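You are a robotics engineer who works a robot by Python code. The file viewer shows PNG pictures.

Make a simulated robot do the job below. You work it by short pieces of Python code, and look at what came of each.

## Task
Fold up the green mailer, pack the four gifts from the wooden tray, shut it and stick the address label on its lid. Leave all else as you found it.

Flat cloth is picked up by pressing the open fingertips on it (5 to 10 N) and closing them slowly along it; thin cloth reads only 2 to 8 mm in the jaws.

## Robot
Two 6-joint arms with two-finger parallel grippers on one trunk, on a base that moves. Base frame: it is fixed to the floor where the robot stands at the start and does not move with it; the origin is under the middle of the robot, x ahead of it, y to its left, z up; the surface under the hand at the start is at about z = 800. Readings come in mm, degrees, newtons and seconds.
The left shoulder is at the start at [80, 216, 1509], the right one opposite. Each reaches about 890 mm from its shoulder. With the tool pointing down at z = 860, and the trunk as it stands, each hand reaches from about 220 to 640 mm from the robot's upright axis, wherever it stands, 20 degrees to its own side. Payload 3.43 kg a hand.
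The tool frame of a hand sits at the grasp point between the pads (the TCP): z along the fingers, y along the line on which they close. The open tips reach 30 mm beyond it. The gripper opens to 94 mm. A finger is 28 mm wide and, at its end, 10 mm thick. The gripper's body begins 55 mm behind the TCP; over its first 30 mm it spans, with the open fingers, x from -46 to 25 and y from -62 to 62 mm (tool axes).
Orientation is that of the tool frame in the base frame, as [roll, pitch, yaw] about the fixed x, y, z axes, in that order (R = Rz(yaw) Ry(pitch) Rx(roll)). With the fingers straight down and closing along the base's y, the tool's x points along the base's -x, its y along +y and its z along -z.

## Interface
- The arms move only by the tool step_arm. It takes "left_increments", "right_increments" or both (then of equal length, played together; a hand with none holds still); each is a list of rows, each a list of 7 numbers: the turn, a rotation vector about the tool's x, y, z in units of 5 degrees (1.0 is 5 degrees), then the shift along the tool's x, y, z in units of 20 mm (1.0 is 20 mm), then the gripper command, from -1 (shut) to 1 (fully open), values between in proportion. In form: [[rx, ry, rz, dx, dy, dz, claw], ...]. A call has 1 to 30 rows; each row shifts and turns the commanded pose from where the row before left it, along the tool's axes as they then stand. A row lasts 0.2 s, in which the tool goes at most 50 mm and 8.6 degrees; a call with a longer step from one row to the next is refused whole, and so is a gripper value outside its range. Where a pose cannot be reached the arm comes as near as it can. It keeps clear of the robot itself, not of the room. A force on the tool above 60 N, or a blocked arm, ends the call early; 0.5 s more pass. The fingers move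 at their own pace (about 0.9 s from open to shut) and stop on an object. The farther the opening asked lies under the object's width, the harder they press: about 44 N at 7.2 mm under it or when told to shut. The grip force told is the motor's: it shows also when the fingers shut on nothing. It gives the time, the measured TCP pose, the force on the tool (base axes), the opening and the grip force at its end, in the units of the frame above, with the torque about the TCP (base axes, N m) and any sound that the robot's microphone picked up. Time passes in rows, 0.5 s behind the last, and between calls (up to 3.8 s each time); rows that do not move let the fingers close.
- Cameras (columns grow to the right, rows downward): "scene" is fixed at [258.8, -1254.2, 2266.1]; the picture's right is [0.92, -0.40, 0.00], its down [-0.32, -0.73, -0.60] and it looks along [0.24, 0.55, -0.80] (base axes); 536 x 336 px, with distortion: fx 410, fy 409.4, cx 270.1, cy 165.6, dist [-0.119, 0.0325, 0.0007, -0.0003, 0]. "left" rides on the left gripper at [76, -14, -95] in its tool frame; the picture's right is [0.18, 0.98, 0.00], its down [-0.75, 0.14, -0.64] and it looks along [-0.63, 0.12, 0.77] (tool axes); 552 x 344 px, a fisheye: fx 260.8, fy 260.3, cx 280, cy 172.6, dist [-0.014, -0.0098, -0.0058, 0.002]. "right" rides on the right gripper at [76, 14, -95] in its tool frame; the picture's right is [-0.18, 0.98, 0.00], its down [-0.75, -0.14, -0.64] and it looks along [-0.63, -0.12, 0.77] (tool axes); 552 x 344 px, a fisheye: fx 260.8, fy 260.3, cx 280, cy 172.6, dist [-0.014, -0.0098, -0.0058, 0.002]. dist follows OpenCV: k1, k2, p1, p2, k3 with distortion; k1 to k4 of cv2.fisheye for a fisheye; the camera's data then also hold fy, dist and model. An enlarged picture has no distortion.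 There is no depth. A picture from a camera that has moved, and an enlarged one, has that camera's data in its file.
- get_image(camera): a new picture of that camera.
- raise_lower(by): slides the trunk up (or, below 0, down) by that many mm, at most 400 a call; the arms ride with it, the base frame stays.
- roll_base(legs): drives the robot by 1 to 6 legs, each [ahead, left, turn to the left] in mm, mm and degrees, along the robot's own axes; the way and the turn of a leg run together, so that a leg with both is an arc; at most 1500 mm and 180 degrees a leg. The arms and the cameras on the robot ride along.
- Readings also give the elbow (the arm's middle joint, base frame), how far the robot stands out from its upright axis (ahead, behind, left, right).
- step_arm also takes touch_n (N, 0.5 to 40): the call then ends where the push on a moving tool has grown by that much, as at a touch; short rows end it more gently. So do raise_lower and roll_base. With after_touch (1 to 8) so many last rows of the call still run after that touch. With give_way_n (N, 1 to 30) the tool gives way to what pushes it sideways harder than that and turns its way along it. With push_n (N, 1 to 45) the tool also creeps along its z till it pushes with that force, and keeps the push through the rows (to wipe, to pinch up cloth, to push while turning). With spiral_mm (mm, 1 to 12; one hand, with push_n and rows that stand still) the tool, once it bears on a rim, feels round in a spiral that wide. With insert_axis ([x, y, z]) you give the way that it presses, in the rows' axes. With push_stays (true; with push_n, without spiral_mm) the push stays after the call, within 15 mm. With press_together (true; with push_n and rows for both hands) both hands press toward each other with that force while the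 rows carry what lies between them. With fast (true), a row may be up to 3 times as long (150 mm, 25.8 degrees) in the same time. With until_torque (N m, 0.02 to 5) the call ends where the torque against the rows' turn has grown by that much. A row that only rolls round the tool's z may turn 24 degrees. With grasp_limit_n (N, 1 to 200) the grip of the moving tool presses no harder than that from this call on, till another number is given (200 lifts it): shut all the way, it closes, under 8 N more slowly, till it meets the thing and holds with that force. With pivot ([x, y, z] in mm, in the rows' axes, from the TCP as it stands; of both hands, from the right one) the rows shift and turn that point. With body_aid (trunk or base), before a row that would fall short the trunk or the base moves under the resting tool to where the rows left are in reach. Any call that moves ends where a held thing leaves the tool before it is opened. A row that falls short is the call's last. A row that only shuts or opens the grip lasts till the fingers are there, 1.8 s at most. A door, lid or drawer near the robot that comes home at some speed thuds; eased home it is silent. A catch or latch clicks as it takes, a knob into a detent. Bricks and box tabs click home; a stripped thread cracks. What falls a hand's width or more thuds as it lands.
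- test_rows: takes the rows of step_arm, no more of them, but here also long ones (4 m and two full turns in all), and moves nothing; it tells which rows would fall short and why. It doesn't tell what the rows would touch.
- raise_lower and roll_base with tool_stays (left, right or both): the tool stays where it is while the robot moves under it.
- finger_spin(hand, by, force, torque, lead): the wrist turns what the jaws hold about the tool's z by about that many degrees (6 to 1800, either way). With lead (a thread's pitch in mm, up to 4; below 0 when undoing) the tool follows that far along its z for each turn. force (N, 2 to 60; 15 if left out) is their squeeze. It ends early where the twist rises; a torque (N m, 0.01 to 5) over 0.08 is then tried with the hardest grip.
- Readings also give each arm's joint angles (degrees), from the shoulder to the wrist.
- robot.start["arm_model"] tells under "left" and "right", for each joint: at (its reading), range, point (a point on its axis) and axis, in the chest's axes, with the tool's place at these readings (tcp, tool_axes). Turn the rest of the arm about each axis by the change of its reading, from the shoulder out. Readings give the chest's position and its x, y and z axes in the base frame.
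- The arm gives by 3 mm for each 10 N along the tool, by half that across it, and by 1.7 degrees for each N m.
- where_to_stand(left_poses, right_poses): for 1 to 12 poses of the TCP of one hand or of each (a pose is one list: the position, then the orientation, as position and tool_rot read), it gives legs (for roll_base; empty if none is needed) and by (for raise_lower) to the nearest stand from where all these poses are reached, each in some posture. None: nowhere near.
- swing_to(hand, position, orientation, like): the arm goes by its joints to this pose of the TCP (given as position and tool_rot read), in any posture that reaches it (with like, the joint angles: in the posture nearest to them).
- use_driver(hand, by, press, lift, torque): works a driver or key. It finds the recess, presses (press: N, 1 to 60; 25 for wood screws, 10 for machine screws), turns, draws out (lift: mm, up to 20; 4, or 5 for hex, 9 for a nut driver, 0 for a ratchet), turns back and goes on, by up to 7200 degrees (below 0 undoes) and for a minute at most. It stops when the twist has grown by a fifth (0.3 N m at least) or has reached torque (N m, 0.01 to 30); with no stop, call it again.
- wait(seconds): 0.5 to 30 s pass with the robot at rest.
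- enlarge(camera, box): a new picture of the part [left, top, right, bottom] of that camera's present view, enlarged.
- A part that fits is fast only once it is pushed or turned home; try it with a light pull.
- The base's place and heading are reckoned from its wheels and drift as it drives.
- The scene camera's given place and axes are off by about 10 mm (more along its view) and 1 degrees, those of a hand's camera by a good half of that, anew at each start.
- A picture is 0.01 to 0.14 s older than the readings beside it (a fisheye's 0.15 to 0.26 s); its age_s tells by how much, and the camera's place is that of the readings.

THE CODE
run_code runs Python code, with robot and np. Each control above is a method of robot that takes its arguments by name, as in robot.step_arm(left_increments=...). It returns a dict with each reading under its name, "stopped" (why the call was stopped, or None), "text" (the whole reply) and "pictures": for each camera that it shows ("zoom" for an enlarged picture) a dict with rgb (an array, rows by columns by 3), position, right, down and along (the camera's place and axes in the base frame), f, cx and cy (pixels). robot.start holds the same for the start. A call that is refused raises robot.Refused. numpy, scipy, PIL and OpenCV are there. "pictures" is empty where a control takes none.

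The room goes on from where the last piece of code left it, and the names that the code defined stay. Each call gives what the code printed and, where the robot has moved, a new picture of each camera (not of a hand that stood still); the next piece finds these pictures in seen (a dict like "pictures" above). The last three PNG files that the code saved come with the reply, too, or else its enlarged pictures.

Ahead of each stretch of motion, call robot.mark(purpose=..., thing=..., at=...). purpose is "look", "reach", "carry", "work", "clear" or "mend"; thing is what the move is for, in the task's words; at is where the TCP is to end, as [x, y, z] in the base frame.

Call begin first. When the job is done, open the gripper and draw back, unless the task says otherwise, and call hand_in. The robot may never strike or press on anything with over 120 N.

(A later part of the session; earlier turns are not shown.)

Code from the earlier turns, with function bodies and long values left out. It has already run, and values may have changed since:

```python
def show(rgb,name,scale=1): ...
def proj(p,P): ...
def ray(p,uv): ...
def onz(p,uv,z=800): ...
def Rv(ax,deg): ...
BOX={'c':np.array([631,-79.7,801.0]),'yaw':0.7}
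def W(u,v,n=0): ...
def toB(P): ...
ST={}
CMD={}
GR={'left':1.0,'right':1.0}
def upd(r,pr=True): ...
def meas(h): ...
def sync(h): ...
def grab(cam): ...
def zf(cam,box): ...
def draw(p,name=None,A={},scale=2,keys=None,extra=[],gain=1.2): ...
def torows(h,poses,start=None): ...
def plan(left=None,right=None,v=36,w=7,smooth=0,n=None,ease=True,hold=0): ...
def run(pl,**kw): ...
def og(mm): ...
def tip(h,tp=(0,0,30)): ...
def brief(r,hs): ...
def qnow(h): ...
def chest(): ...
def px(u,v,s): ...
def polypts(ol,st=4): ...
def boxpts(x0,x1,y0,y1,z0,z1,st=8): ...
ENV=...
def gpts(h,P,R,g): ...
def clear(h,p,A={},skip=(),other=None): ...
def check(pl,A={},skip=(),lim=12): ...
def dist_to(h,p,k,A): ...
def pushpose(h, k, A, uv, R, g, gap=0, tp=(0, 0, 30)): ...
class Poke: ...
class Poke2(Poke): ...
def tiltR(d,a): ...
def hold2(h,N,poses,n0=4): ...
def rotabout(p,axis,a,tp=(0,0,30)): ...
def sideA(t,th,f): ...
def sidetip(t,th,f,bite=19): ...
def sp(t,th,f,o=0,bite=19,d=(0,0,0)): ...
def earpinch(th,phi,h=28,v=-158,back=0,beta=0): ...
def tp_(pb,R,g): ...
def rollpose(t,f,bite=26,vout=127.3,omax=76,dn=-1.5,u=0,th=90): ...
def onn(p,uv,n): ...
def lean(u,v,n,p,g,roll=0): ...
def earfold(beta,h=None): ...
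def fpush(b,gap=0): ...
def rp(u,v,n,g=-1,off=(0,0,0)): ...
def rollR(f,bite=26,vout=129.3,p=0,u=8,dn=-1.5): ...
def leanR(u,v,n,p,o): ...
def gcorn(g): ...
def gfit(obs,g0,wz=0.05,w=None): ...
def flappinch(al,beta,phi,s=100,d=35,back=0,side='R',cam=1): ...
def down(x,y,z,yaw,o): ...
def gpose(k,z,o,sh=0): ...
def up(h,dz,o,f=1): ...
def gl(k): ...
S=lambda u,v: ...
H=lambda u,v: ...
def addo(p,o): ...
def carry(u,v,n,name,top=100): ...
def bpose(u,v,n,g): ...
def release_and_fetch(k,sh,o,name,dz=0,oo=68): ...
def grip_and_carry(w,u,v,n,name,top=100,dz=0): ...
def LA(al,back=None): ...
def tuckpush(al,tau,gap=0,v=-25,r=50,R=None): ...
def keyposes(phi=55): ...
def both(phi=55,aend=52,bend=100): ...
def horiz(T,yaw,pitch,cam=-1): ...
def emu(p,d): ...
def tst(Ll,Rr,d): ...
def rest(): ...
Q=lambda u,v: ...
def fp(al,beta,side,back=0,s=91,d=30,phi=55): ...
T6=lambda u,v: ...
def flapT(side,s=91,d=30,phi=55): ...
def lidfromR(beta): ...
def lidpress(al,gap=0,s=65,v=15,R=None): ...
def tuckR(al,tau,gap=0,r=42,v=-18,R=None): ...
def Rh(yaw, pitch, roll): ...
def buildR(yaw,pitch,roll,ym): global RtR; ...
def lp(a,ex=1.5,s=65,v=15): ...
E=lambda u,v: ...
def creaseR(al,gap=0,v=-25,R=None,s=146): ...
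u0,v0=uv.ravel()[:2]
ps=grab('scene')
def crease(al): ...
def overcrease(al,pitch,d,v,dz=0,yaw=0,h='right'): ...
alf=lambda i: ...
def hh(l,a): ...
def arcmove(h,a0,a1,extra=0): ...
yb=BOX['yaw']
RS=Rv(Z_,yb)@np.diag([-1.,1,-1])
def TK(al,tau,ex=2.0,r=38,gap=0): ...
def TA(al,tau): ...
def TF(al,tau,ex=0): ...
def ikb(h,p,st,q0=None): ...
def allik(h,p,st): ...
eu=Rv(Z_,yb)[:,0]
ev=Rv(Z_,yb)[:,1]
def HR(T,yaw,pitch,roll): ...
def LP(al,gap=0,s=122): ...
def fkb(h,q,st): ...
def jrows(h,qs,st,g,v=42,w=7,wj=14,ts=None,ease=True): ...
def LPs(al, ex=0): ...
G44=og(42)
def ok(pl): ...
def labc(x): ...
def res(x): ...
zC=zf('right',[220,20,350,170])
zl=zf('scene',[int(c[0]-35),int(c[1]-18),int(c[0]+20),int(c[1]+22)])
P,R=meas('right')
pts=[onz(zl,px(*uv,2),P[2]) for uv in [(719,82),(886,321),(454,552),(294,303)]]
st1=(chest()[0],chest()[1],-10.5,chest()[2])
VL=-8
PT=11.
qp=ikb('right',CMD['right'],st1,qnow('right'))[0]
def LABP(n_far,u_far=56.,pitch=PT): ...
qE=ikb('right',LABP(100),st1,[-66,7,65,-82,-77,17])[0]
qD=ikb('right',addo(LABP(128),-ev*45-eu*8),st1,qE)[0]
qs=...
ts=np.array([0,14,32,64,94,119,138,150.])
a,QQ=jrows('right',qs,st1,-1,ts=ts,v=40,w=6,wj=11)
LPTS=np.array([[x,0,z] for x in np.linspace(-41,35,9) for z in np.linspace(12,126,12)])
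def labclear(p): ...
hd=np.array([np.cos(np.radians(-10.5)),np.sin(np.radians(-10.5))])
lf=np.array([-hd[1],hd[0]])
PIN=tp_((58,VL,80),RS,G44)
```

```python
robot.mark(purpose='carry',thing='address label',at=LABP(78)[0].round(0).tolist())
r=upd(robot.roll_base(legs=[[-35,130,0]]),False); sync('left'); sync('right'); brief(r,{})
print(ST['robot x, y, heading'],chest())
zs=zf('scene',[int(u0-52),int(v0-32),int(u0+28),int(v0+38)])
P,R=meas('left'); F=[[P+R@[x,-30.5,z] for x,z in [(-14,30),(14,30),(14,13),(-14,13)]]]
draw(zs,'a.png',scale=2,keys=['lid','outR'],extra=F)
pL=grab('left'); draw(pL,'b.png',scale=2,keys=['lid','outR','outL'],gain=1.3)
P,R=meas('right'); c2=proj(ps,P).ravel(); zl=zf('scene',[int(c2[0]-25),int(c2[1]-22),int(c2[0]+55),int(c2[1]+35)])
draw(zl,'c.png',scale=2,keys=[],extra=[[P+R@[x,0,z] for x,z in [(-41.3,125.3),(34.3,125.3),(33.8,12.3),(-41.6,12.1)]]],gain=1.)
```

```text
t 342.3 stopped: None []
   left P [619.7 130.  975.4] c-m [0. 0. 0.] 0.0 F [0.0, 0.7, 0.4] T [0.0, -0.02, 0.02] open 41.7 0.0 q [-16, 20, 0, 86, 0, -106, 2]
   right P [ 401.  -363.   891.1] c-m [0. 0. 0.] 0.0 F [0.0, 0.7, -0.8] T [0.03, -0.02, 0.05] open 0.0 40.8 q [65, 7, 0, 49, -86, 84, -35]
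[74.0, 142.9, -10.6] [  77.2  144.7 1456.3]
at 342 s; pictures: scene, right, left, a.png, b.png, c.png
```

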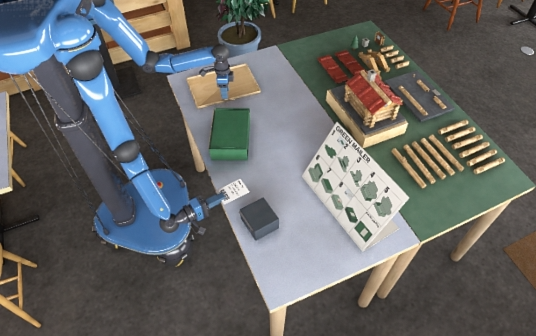

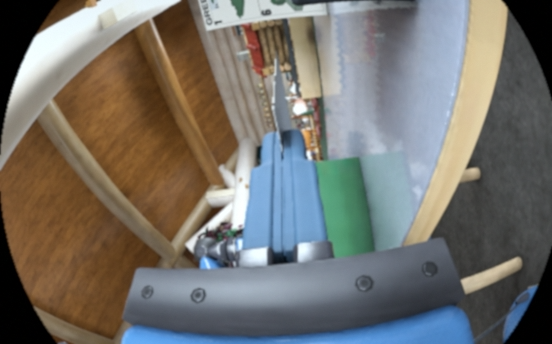

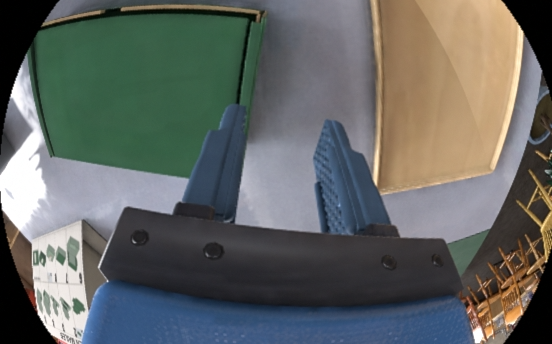

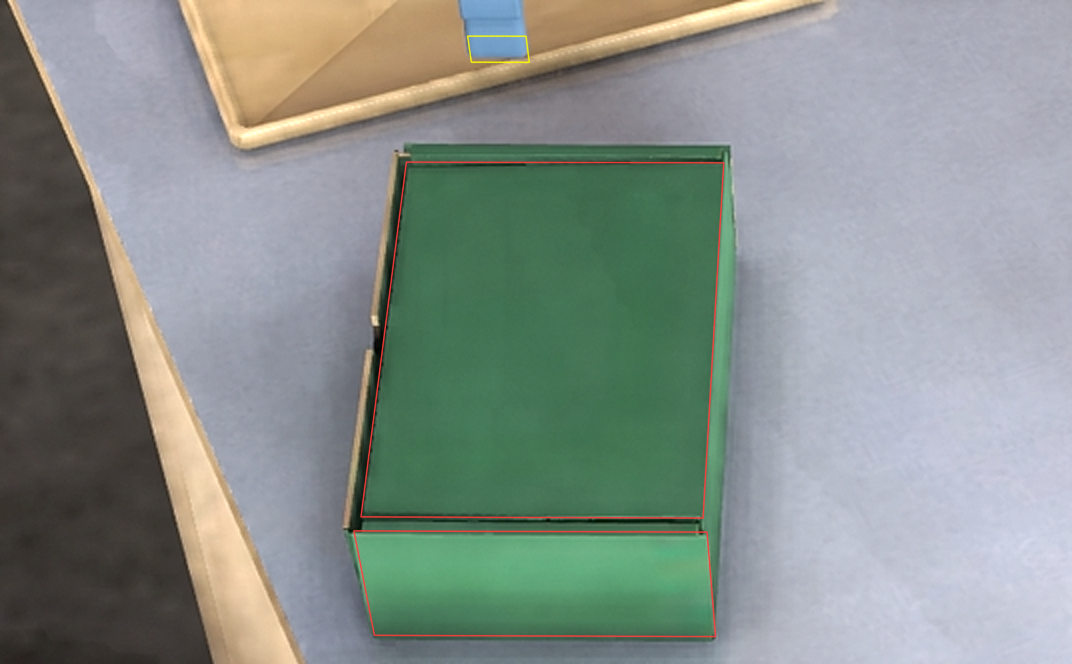

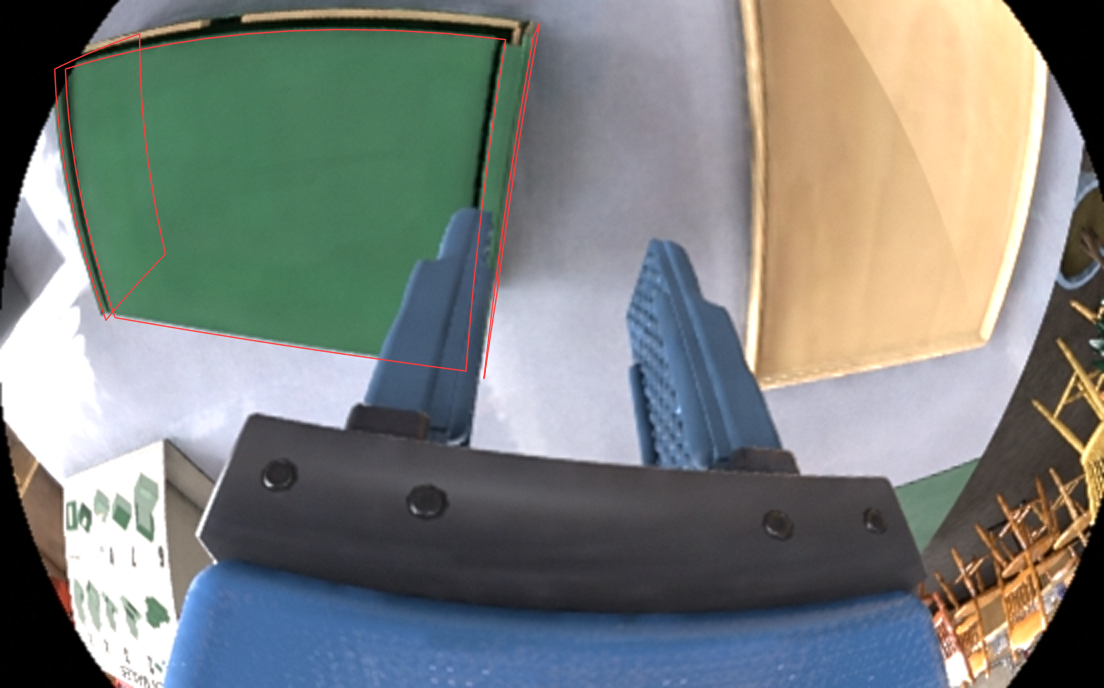

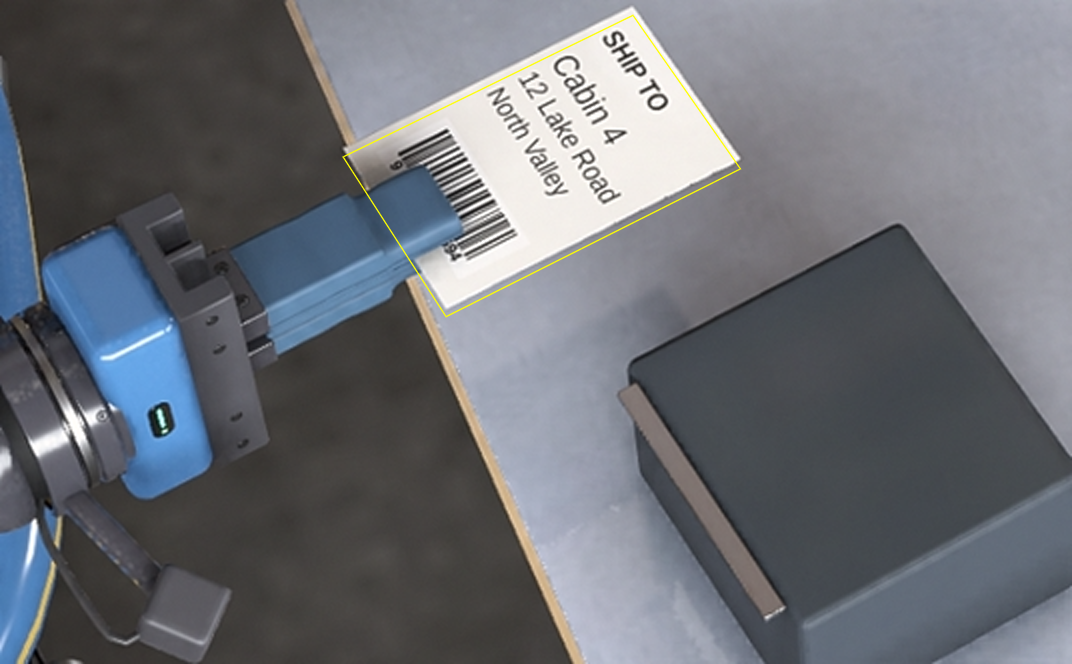

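```python
BOX['c']=BOX['c']-ev*2.5-eu*0.5
st1=(chest()[0]-1.5,chest()[1]-1,-10.6,chest()[2])
qp=ikb('right',CMD['right'],st1,qnow('right'))[0]
qE=ikb('right',LABP(92),st1,[-46,-8,77,-90,-58,18])[0]; qD=ikb('right',addo(LABP(135),-ev*35-eu*4),st1,qE)[0]; print(qp.round(),qD.round(),qE.round())
qs=[qp,[58,-2,67,-84,77,-26],[42,-10,83,-82,57,-13],[10,-19,98,-82,17,-2],[-15,-22,103,-83,-15,2],[-34,-20,100,-85,-42,5],qD,qE]
ts=np.array([0,15,34,66,92,113,130,146.])
a,QQ=jrows('right',qs,st1,-1,ts=ts,v=40,w=6,wj=11)
for p,q in zip(a,QQ): print(q.round(),(p[0]+p[1][:,2]*30).round(0),p[1][:,2].round(2),'roll',round(np.degrees(np.arcsin(p[1][2,0]))),clear('right',p)[:1],labclear(p))
print(ok({'right':a}))
```

```text
[ 64.   6.  49. -86.  84. -34.] [-45. -16.  95. -84. -58.   6.] [-48.  -8.  80. -88. -60.  15.]
[ 64.   5.  53. -86.  83. -33.] [ 433. -355.  897.] [0.99 0.13 0.  ] roll 0 [(40.8, 'table', '')] ([(43, 'disp'), (274, 'sheet')], 897)
[ 61.   1.  60. -85.  81. -30.] [ 443. -343.  911.] [0.99 0.13 0.  ] roll 1 [(54.6, 'table', '')] ([(60, 'disp'), (269, 'sheet')], 911)
[ 56.  -4.  70. -84.  74. -24.] [ 465. -322.  932.] [ 0.99  0.12 -0.01] roll 0 [(75.9, 'table', '')] ([(85, 'disp'), (257, 'sheet')], 931)
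[ 48.  -7.  78. -82.  65. -17.] [ 492. -299.  946.] [ 1.    0.09 -0.03] roll -4 [(70.9, 'disp', 'cam')] ([(106, 'disp'), (240, 'sheet')], 942)
[ 40. -11.  84. -82.  54. -12.] [ 516. -272.  955.] [ 1.    0.06 -0.06] roll -6 [(86.0, 'disp', 'cam')] ([(128, 'disp'), (225, 'sheet')], 946)
[ 31. -14.  89. -82.  44.  -8.] [ 534. -243.  961.] [ 1.    0.02 -0.09] roll -7 [(108.0, 'disp', 'cam')] ([(154, 'disp'), (217, 'sheet')], 949)
[ 23. -16.  94. -82.  33.  -5.] [ 545. -214.  966.] [ 0.99 -0.01 -0.11] roll -8 [(87.3, 'outR', 'rail')] ([(180, 'disp'), (218, 'sheet')], 951)
[ 14. -18.  97. -82.  22.  -3.] [ 552. -187.  970.] [ 0.99 -0.04 -0.13] roll -9 [(66.7, 'ridgeR', 'rail')] ([(204, 'disp'), (225, 'sheet')], 952)
[  6. -20.  99. -82.  11.  -1.] [ 555. -163.  973.] [ 0.99 -0.08 -0.15] roll -9 [(55.7, 'ridgeR', 'rail')] ([(204, 'left'), (226, 'disp')], 953)
[ -3. -21. 101. -82.   1.   0.] [ 554. -139.  977.] [ 0.98 -0.12 -0.17] roll -8 [(55.3, 'ridgeR', 'rail')] ([(182, 'left'), (246, 'disp')], 956)
[-11. -22. 103. -83. -10.   1.] [ 550. -118.  978.] [ 0.97 -0.16 -0.18] roll -7 [(55.3, 'ridgeR', 'rail')] ([(164, 'left'), (262, 'disp')], 957)
[-19. -22. 103. -83. -21.   3.] [ 545. -102.  976.] [ 0.96 -0.21 -0.19] roll -6 [(53.1, 'ridgeR', 'rail')] ([(153, 'left'), (271, 'disp')], 954)
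[-27. -21. 102. -84. -31.   4.] [539. -88. 972.] [ 0.94 -0.27 -0.19] roll -4 [(53.3, 'ridgeR', 'rail')] ([(145, 'left'), (277, 'disp')], 951)
[-34. -20. 100. -85. -42.   5.] [531. -73. 968.] [ 0.93 -0.33 -0.19] roll -2 [(56.0, 'front', 'rail')] ([(139, 'left'), (284, 'disp')], 949)
[-41. -18.  97. -84. -53.   6.] [524. -55. 963.] [ 0.9  -0.38 -0.19] roll -1 [(61.9, 'front', 'rail')] ([(129, 'left'), (278, 'tray')], 944)
[-47. -13.  90. -85. -59.   8.] [530. -27. 943.] [ 0.89 -0.4  -0.19] roll 0 [(49.7, 'lid', 'finger')] ([(107, 'left'), (243, 'tray')], 925)
[-48. -10.  83. -87. -60.  13.] [539. -14. 922.] [ 0.89 -0.4  -0.19] roll 0 [(28.3, 'lid', 'finger')] ([(96, 'left'), (221, 'tray')], 903)
[-48.  -8.  80. -88. -60.  15.] [543. -10. 913.] [ 0.89 -0.4  -0.19] roll 0 [(19.2, 'lid', 'finger')] ([(93, 'left'), (214, 'tray')], 894)
18 rows: every row is in reach
True
at 342 s; pictures: scene
```

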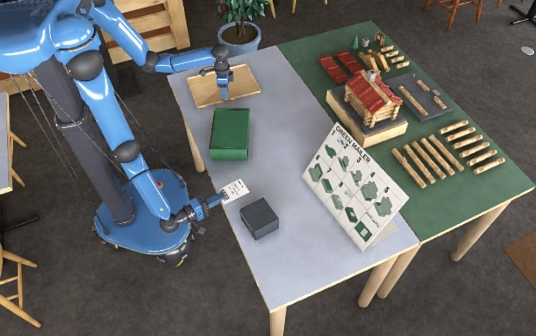

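```python
G34=og(34)
l=plan(left=[tp_((48,60,152),RS,G34),tp_((58,8,150),RS,G34),tp_((60,VL,126),RS,G34)],n=9,smooth=14)['left']
a2=a+[a[-1]]; l=[CMD['left']+(GR['left'],)]*(len(a2)-len(l))+l
def lab2(p,q):
    X=LPTS@p[1].T+p[0]; Q=gpts('left',*q); return round(float(np.linalg.norm(X[:,None]-Q[None],axis=2).min()))
print([lab2(p,q) for p,q in zip(a2,l)],hh(l,a2))
pl={'left':l,'right':a2}
assert ok(pl) and min(lab2(p,q) for p,q in zip(a2,l))>20
robot.mark(purpose='carry',thing='address label',at=LABP(78)[0].round(0).tolist())
r=run(pl)
zs=zf('scene',[int(u0-52),int(v0-22),int(u0+28),int(v0+38)])
P,R=meas('right'); LC=[(-41.3,125.3),(34.3,125.3),(33.8,12.3),(-41.6,12.1)]
draw(zs,'a.png',scale=2,keys=['lid'],extra=[[P+R@[x,0,z] for x,z in LC]],gain=1.)
pL=grab('left'); draw(pL,'b.png',scale=2,keys=['lid'],extra=[[P+R@[x,0,z] for x,z in LC]],gain=1.1)
zC=zf('right',[220,20,370,170]); draw(zC,'c.png',scale=2,keys=['lid'],extra=[[P+R@[x,0,z] for x,z in LC]],gain=1.)
print([toB(P+R@[x,0,z]).round(1).tolist() for x,z in LC],toB(tip('left')).round(1))
```

```text
[405, 388, 359, 332, 305, 278, 252, 227, 204, 182, 154, 125, 102, 76, 51, 26, 44, 40, 32] [145.3, 145.3, 145.3, 145.3, 145.3, 145.3, 145.3, 145.3, 145.3, 145.3, 146.3, 146.6, 124.6, 104.7, 90.4, 82.9, 82.7, 81.7, 81.6]
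19 rows: every row is in reach
t 347.0 stopped: None []
   left P [634.8 -48.4 960. ] c-m [-1.7  0.4 -1.5] 0.3 F [-0.2, -0.1, -0.5] T [0.0, -0.04, -0.01] open 34.0 0.1 q [-31, 42, 0, 46, 0, -88, 17]
   right P [5.153e+02 4.000e-01 9.193e+02] c-m [ 0.6  1.3 -0.9] 0.3 F [0.2, 0.1, -0.4] T [-0.03, 0.01, 0.0] open 0.0 40.5 q [-48, -9, 0, 80, -88, -60, 15]
[[55.9, 28.6, 93.3], [55.7, -47.0, 93.0], [-55.3, -46.3, 114.4], [-55.2, 29.1, 114.7]] [ 61.6  -7.6 127.5]
at 347 s; pictures: scene, right, left, a.png, b.png, c.png
```

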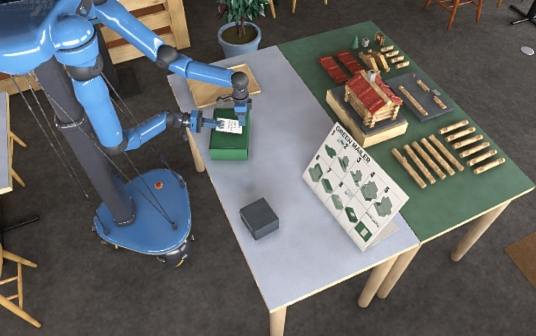

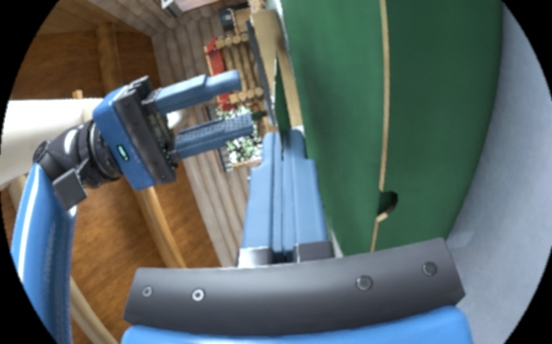

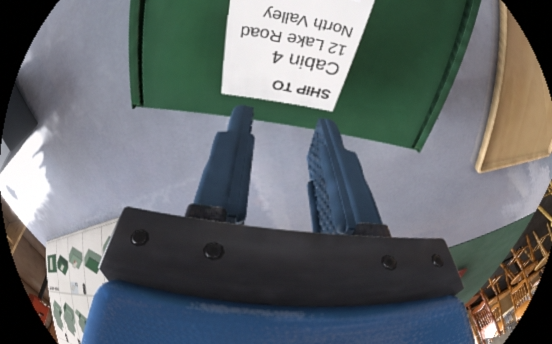

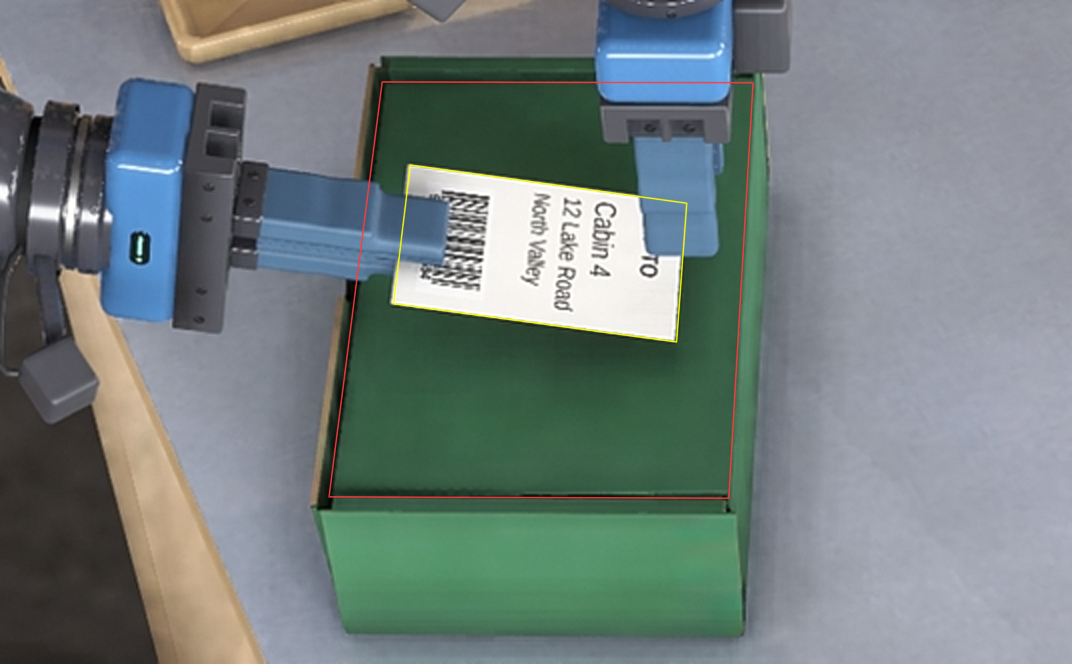

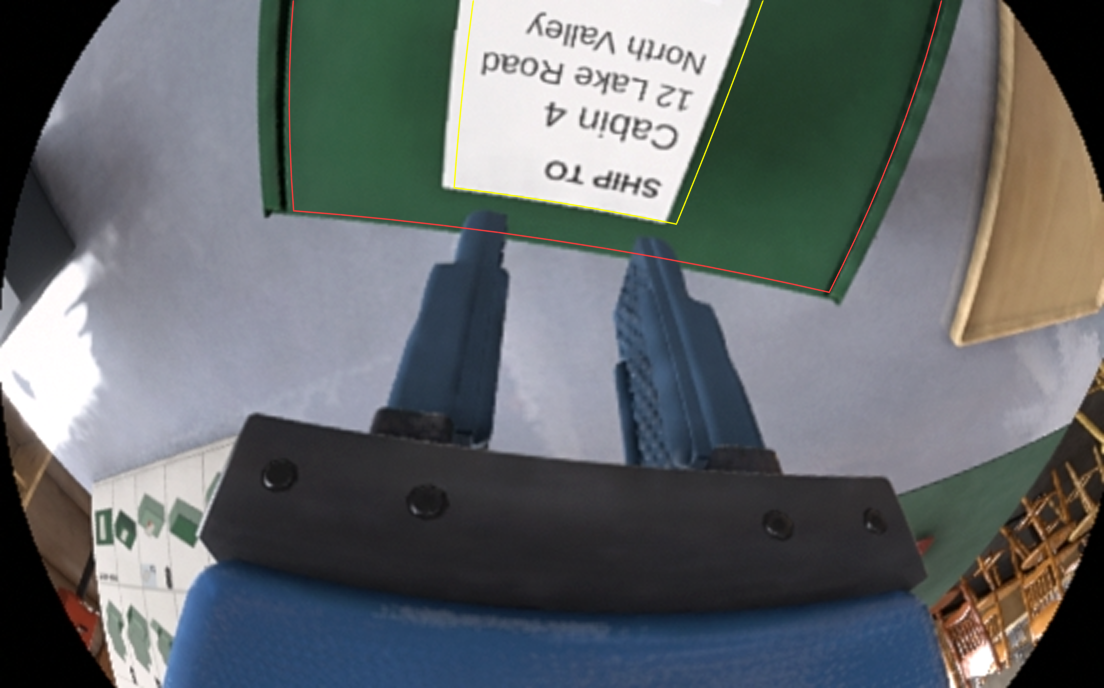

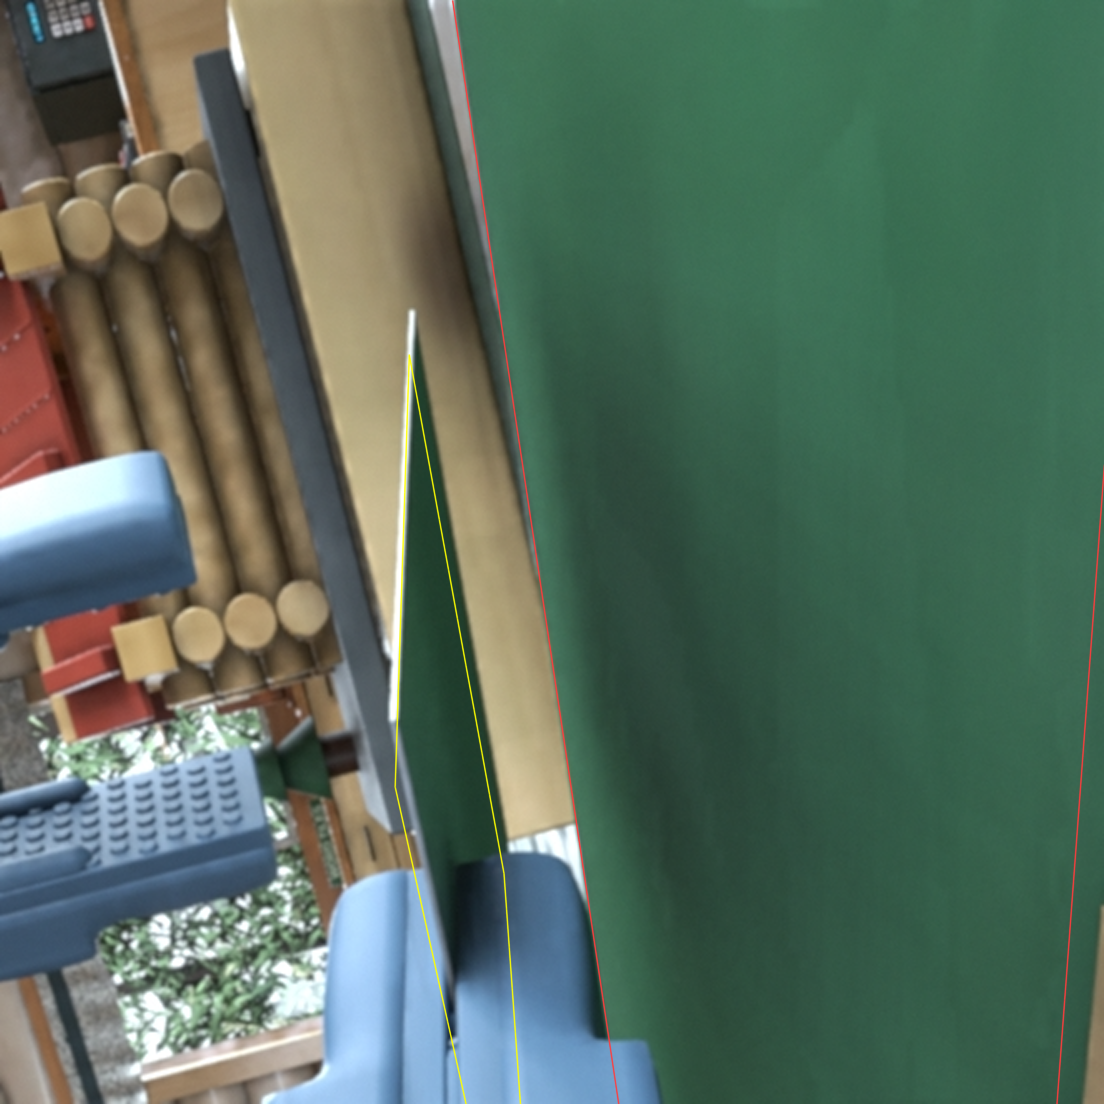

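```python
P,R=CMD['right']
a=[(P-[0,0,dz],R,-1) for dz in (6,12,15,16)]
l=plan(left=[tp_((56.5,-11,86),RS,G34)],n=4)['left']
robot.mark(purpose='carry',thing='address label',at=a[-1][0].round(0).tolist())
r=run({'left':l,'right':a})
print([toB(meas('right')[0]+meas('right')[1]@[x,0,z]).round(1).tolist() for x,z in LC],toB(tip('left')).round(1))
robot.mark(purpose='work',thing='address label',at=tp_((56.5,-11,78),RS,G34)[0].round(0).tolist())
r=run({'left':[tp_((56.5,-11,n_),RS,G34) for n_ in (83,81,79.5,78,76.5,75.5)]},touch_n=2.5)
print(toB(tip('left')).round(1))
zC=zf('right',[230,30,350,160]); show(zC['rgb'],'a.png',2)
pL=grab('left'); show(pL['rgb'],'b.png',2)
```

```text
t 348.1 stopped: None []
   left P [629.5 -51.1 919.5] c-m [-0.8  1.8 -1. ] 0.2 F [0.4, 0.5, 0.7] T [0.02, -0.01, 0.01] open 34.0 0.0 q [-32, 45, 0, 33, 0, -78, 18]
   right P [5.157e+02 8.000e-01 9.030e+02] c-m [ 0.2  0.9 -0.6] 0.3 F [-0.4, -0.6, 0.2] T [0.0, 0.0, -0.04] open 0.0 41.1 q [-48, -7, 0, 76, -90, -60, 19]
[[56.2, 29.0, 77.1], [55.9, -46.6, 77.0], [-55.1, -45.7, 98.1], [-55.0, 29.7, 98.3]] [ 58.  -12.2  87. ]
t 349.7 stopped: stopped in row 5 (left hand): the force on the tool changed by as much as was asked; the commanded pose now lies on the row's line, as far along as the tool got []
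   left P [627.7 -52.1 912.5] c-m [0. 0. 0.] 0.0 F [-0.3, 0.0, 1.6] T [0.04, 0.02, -0.01] open 34.0 0.1 q [-32, 46, 0, 29, 0, -76, 18]
   right P [5.157e+02 8.000e-01 9.029e+02] c-m [ 0.2  0.9 -0.5] 0.3 F [-0.4, -0.7, 0.7] T [-0.06, -0.01, 0.01] open 0.0 40.9 q [-48, -7, 0, 76, -90, -60, 19]
[ 56.7 -13.9  80. ]
at 350 s; pictures: scene, right, left, a.png, b.png
```

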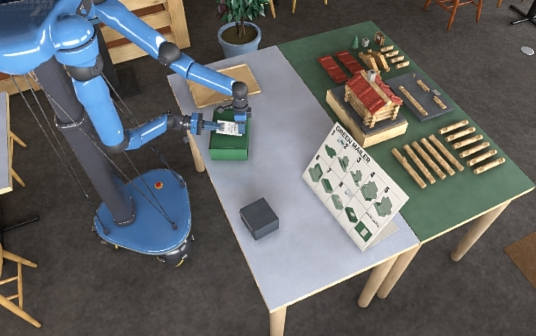

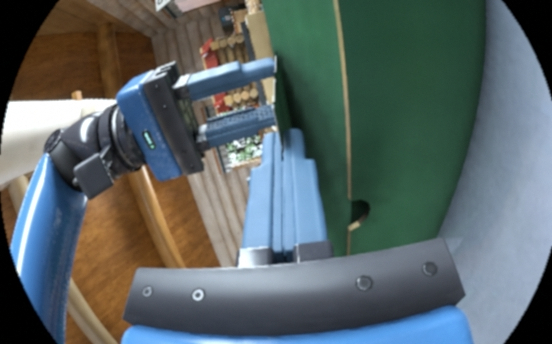

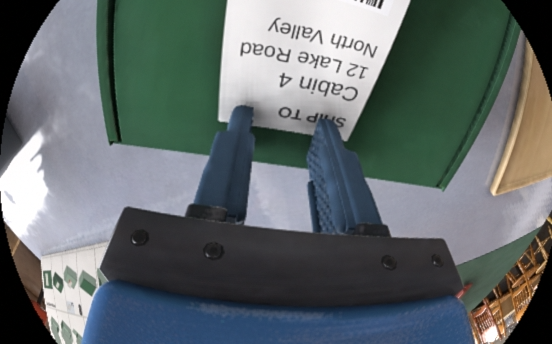

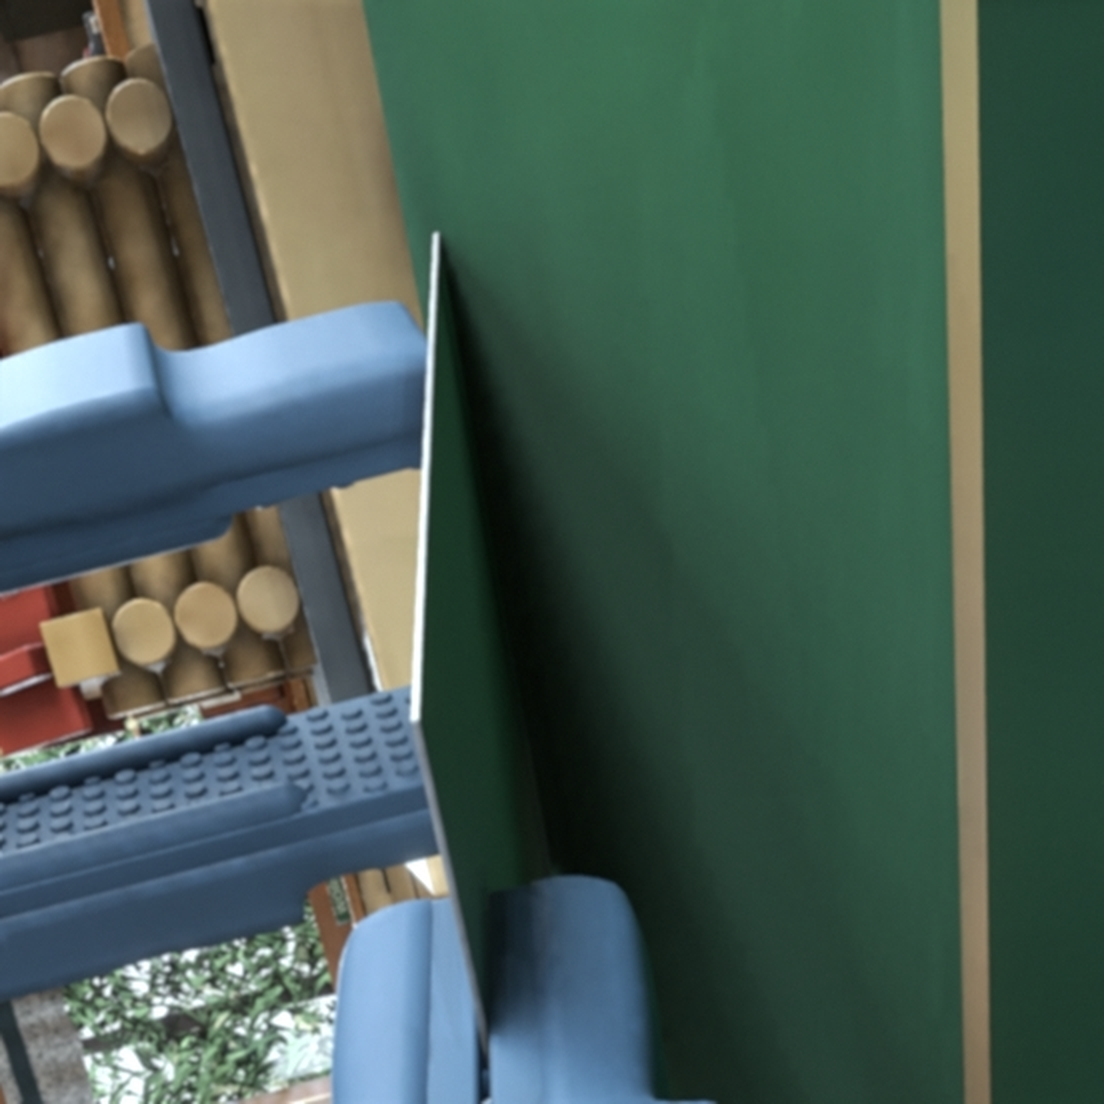

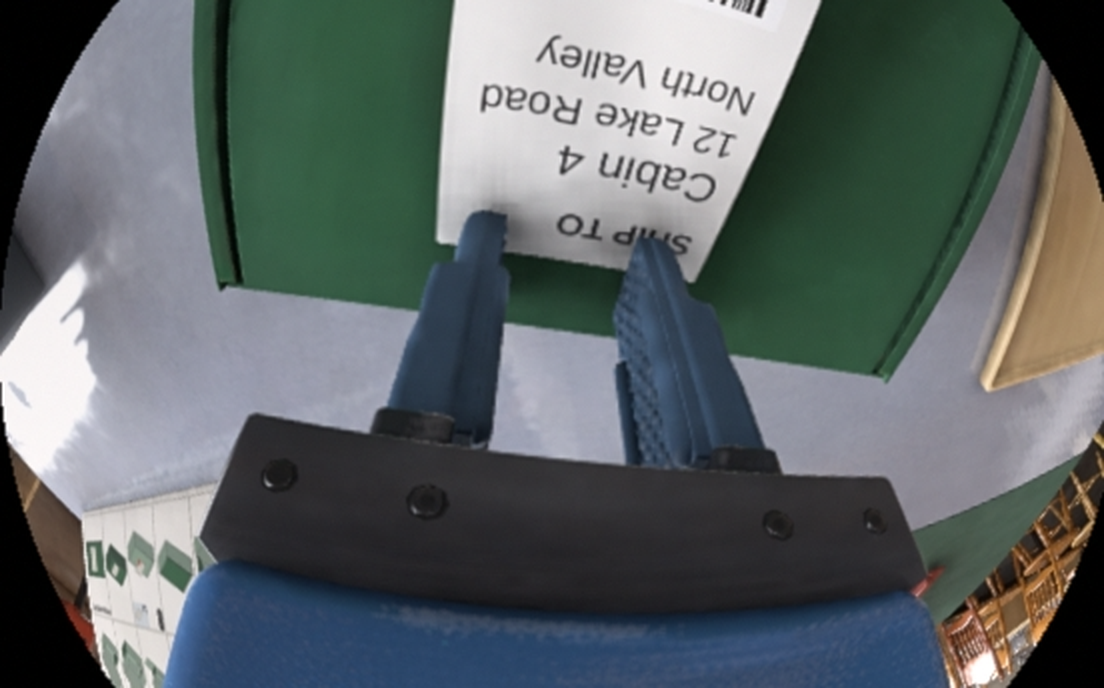

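```python
Pl,Rl=CMD['left']
r=run({'left':[(Pl,Rl,G34)]*2},push_n=3,push_stays=True)
P,R=CMD['right']; G8=og(8); ax=R[:,2]
robot.mark(purpose='clear',thing='address label',at=(P-ax*45).round(0).tolist())
a=[(P,R,G8)]+[(P-ax*d+[0,0,dz],R,G8) for d,dz in [(0,0),(5,0),(12,0),(20,0),(30,1),(42,4)]]
assert ok({'right':a})
r=run({'right':a})
print(toB(tip('left')).round(1),toB(tip('right')).round(1))
zC=zf('right',[230,30,370,170]); show(zC['rgb'],'a.png',2)
zs=zf('scene',[int(u0-52),int(v0-22),int(u0+28),int(v0+38)]); show(zs['rgb'],'c.png',2)
pL=grab('left'); show(pL['rgb'],'b.png',2)
```

```text
t 350.4 stopped: None []
   left P [628.1 -51.6 912.3] c-m [0. 0. 0.] 0.0 F [-0.7, -0.2, 3.0] T [0.02, 0.02, 0.0] open 34.0 0.1 q [-32, 46, 0, 29, 0, -76, 18]
   right P [5.157e+02 8.000e-01 9.029e+02] c-m [ 0.2  0.9 -0.5] 0.3 F [0.5, -0.2, 0.3] T [-0.04, -0.02, 0.02] open 0.0 40.4 q [-48, -7, 0, 76, -90, -60, 19]
7 rows: every row is in reach
t 352.7 stopped: None []
   left P [630.  -51.3 909.3] c-m [-1.9 -0.3  3. ] 0.1 F [-1.7, 0.5, 1.9] T [-0.03, -0.03, 0.01] open 33.9 0.1 q [-32, 47, 0, 28, 0, -75, 18]
   right P [477.4  17.9 914.8] c-m [ 1.   0.8 -0.3] 0.1 F [0.6, -0.9, -1.3] T [0.02, -0.02, 0.01] open 8.1 0.0 q [-56, -11, 0, 81, -86, -68, 17]
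[ 58.5 -12.2  76.8] [-79.5 -12.1 106.6]
at 353 s; pictures: scene, right, a.png, c.png, b.png
```

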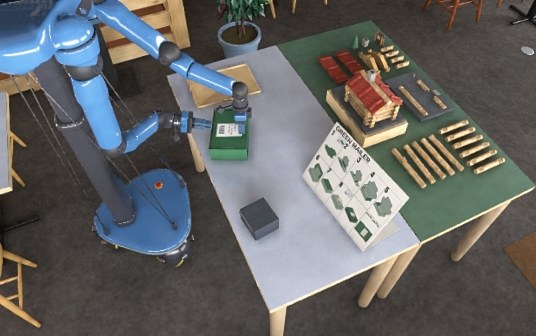

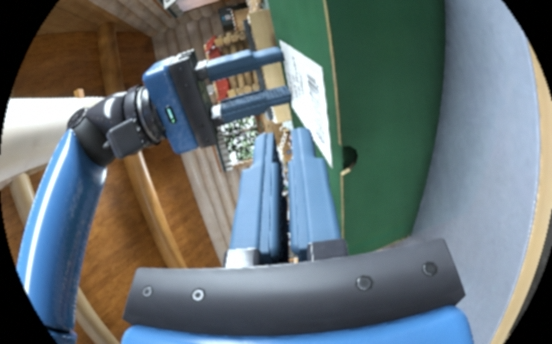

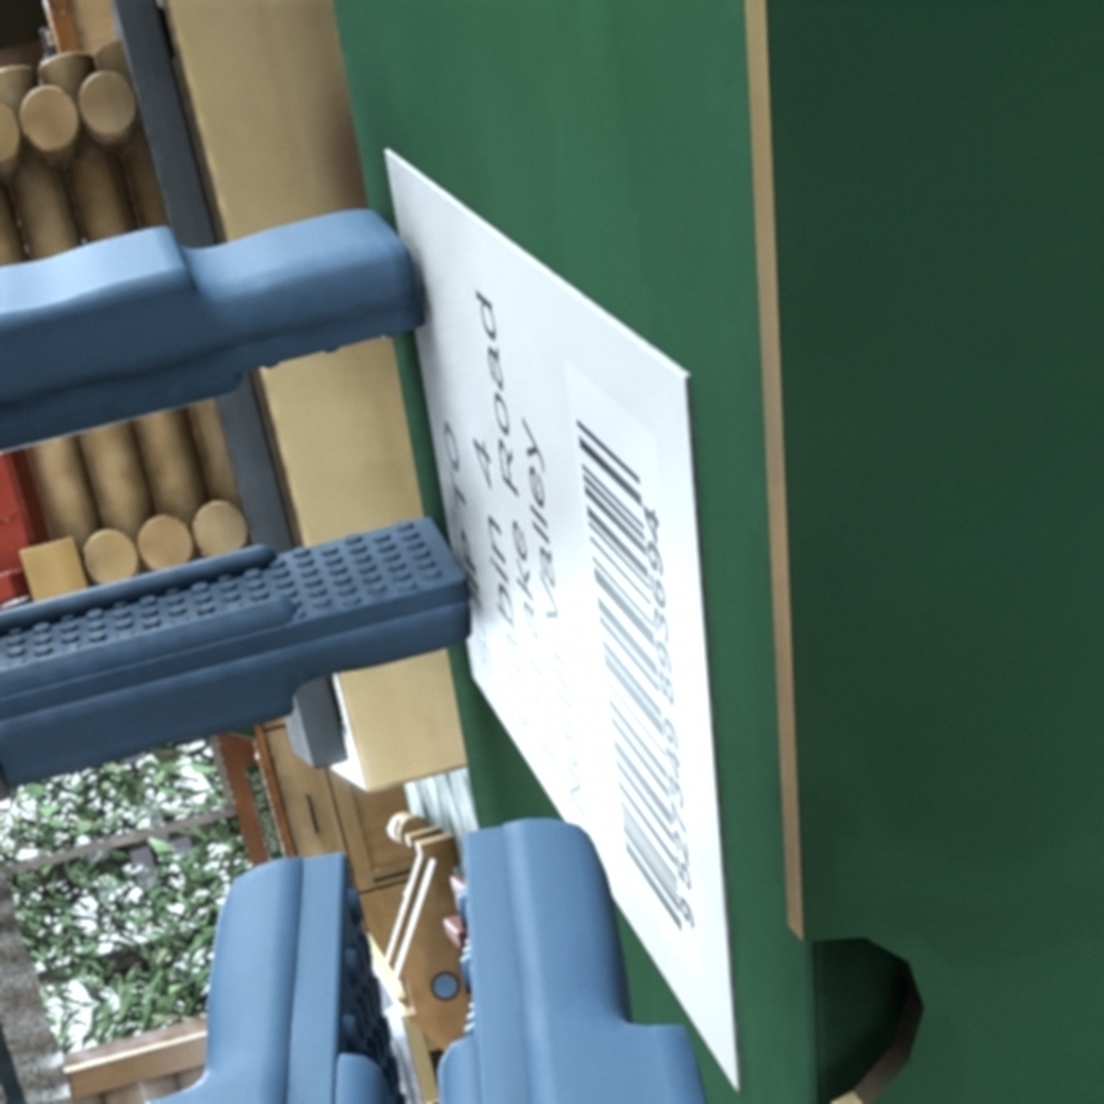

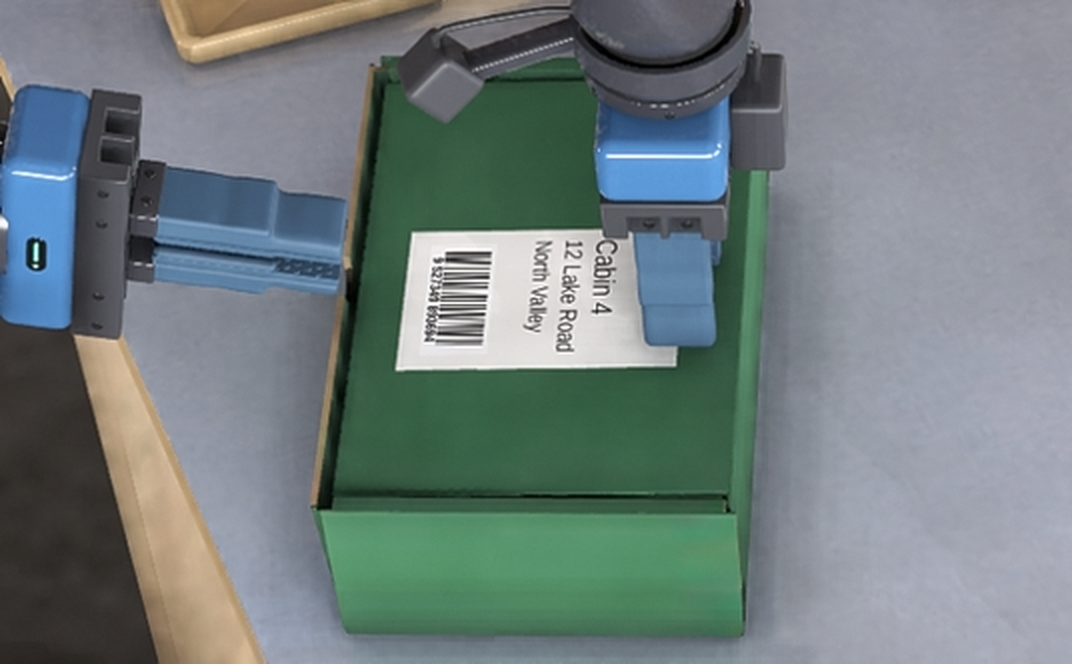

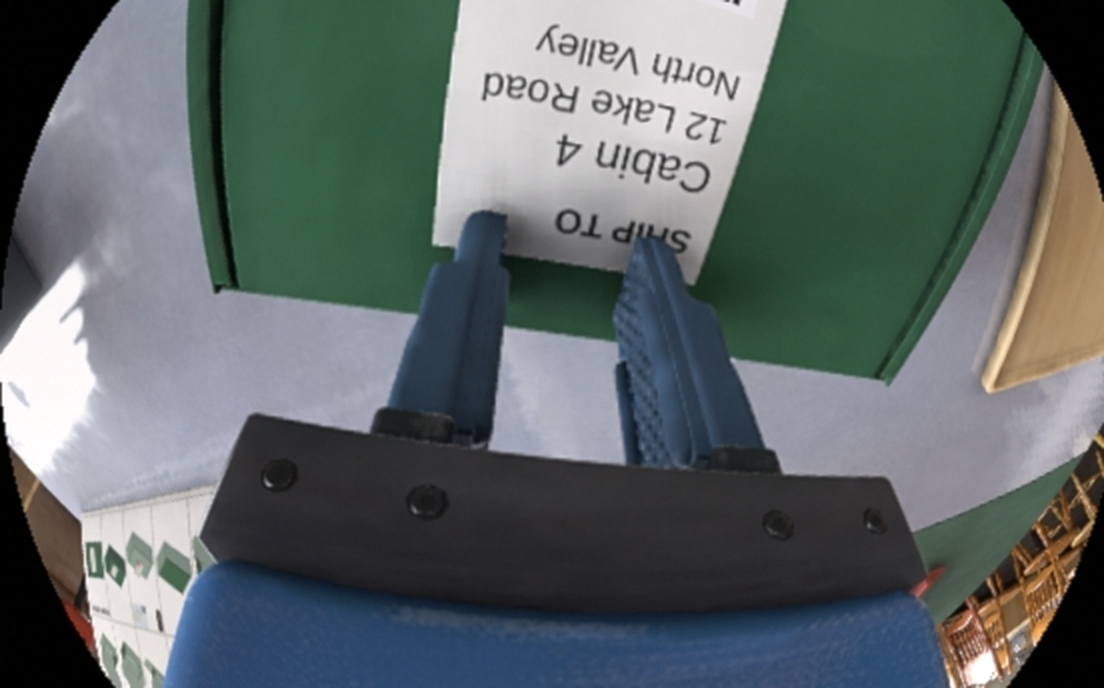

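```python
sync('left'); Pl,Rl=CMD['left']
robot.mark(purpose='work',thing='address label',at=Pl.round(0).tolist())
r=run({'left':[(Pl,Rl,G34)]*5},push_n=15)
print(toB(tip('left')).round(1))
P,R=CMD['right']
AWAY=horiz((440,-190,985),-14,14,cam=-1)+(1.,)
wa=[(P-ev*35-eu*3+[0,0,16],R,og(30)),AWAY]
a=plan(right=wa,v=36,smooth=10)['right']
l=plan(left=[tp_((56,-12.5,88),RS,G34),tp_((30,-12.5,91),RS,G34),tp_((3,-12.5,88),RS,G34),tp_((2,-12.5,81),RS,G34)],n=len(a),smooth=6)['left']
pl={'left':l,'right':a}; check(pl,lim=30); print(hh(l,a),[ikb('right',p,st1,qnow('right'))[0].round().tolist() for p in wa]); print(ok(pl))
```

```text
t 353.9 stopped: None []
   left P [629.4 -51.8 910. ] c-m [0. 0. 0.] 0.0 F [-2.2, 4.1, 15.7] T [0.0, -0.04, -0.01] open 33.9 0.1 q [-32, 48, 0, 25, 0, -73, 18]
   right P [475.3  17.8 915.6] c-m [ 3.1  0.9 -1.1] 0.3 F [0.2, -0.6, -0.9] T [0.02, -0.01, 0.02] open 8.1 0.0 q [-56, -11, 0, 81, -86, -68, 17]
[ 58.3 -13.   77.5]
left 9 rows; near: {'lid': (1.9, 'tip', 8), 'back': (9.1, 'tip', 0)}
right 9 rows; near: {'lid': (16.0, 'tip', 0), 'tuck': (17.0, 'tip', 0), 'front': (17.1, 'tip', 0), 'ridgeR': (27.3, 'tip', 3), 'inR': (28.6, 'tip', 3), 'outR': (29.2, 'tip', 3)}
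[72.3, 58.1, 45.4, 51.8, 72.1, 89.4, 90.6, 86.6, 83.5] [[-54.0, -17.0, 89.0, -85.0, -66.0, 14.0], [16.0, -37.0, 115.0, -101.0, 12.0, 8.0]]
9 rows: right hand would fall short: row 9 (row 9: the arm would meet the robot's body; short by 6.0 mm and 0.0 degrees; no clear posture reaches the last pose from here; it does with the base 100.0 mm ahead and 0.0 to the left; it does with the tool turned by [-5.0, -10.0, -10.0] degrees about the base axes; with body_aid the robot looks for a place from which the rows are in reach)
False
at 354 s; pictures: scene
```

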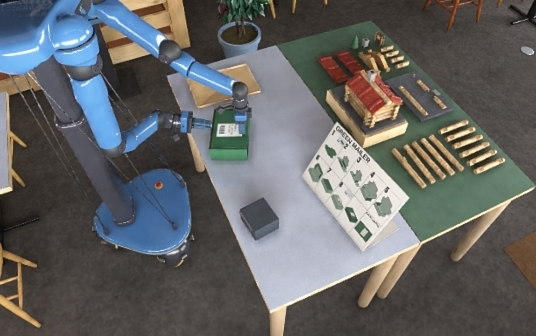

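```python
AWAY=horiz((470,-185,975),-20,35,cam=-1)+(1.,)
wa=[(P-ev*30-eu*3+[0,0,14],Rv(ev,4)@R,og(30)),AWAY]
a=plan(right=wa,v=34,w=5,smooth=10)['right']
q=qnow('right'); 
for p in a: q=ikb('right',p,st1,q)[0]; print(q.round(),end=' ')
l=plan(left=[tp_((56,-12.5,88),RS,G34),tp_((30,-12.5,91),RS,G34),tp_((3,-12.5,88),RS,G34),tp_((2,-12.5,80),RS,G34)],n=len(a)-2,smooth=6)['left']; l+=[l[-1]]*2
pl={'left':l,'right':a}; check(pl,lim=30); print(hh(l,a)); print(ok(pl))
```

```text
[-55. -13.  86. -83. -66.  14.] [-52. -18.  94. -79. -63.   8.] [-46. -22. 100. -74. -57.   1.] [-38. -25. 106. -68. -51.  -7.] [-30. -27. 111. -59. -44. -19.] [-20. -29. 116. -47. -39. -35.] [-10. -29. 120. -30. -37. -54.] [ -3. -29. 122. -16. -39. -70.] [  1. -29. 123. -10. -40. -77.] left 9 rows; near: {'lid': (0.9, 'tip', 6), 'back': (10.4, 'tip', 0)}
right 9 rows; near: {'lid': (15.0, 'tip', 0), 'front': (15.7, 'tip', 0), 'tuck': (15.8, 'tip', 0), 'ridgeR': (23.7, 'tip', 3), 'inR': (24.7, 'tip', 3), 'dustR': (26.6, 'tip', 3), 'outR': (27.7, 'tip', 3)}
[74.0, 59.2, 38.9, 40.4, 46.5, 62.2, 82.5, 82.5, 82.5]
9 rows: every row is in reach
True
at 354 s; pictures: scene
```

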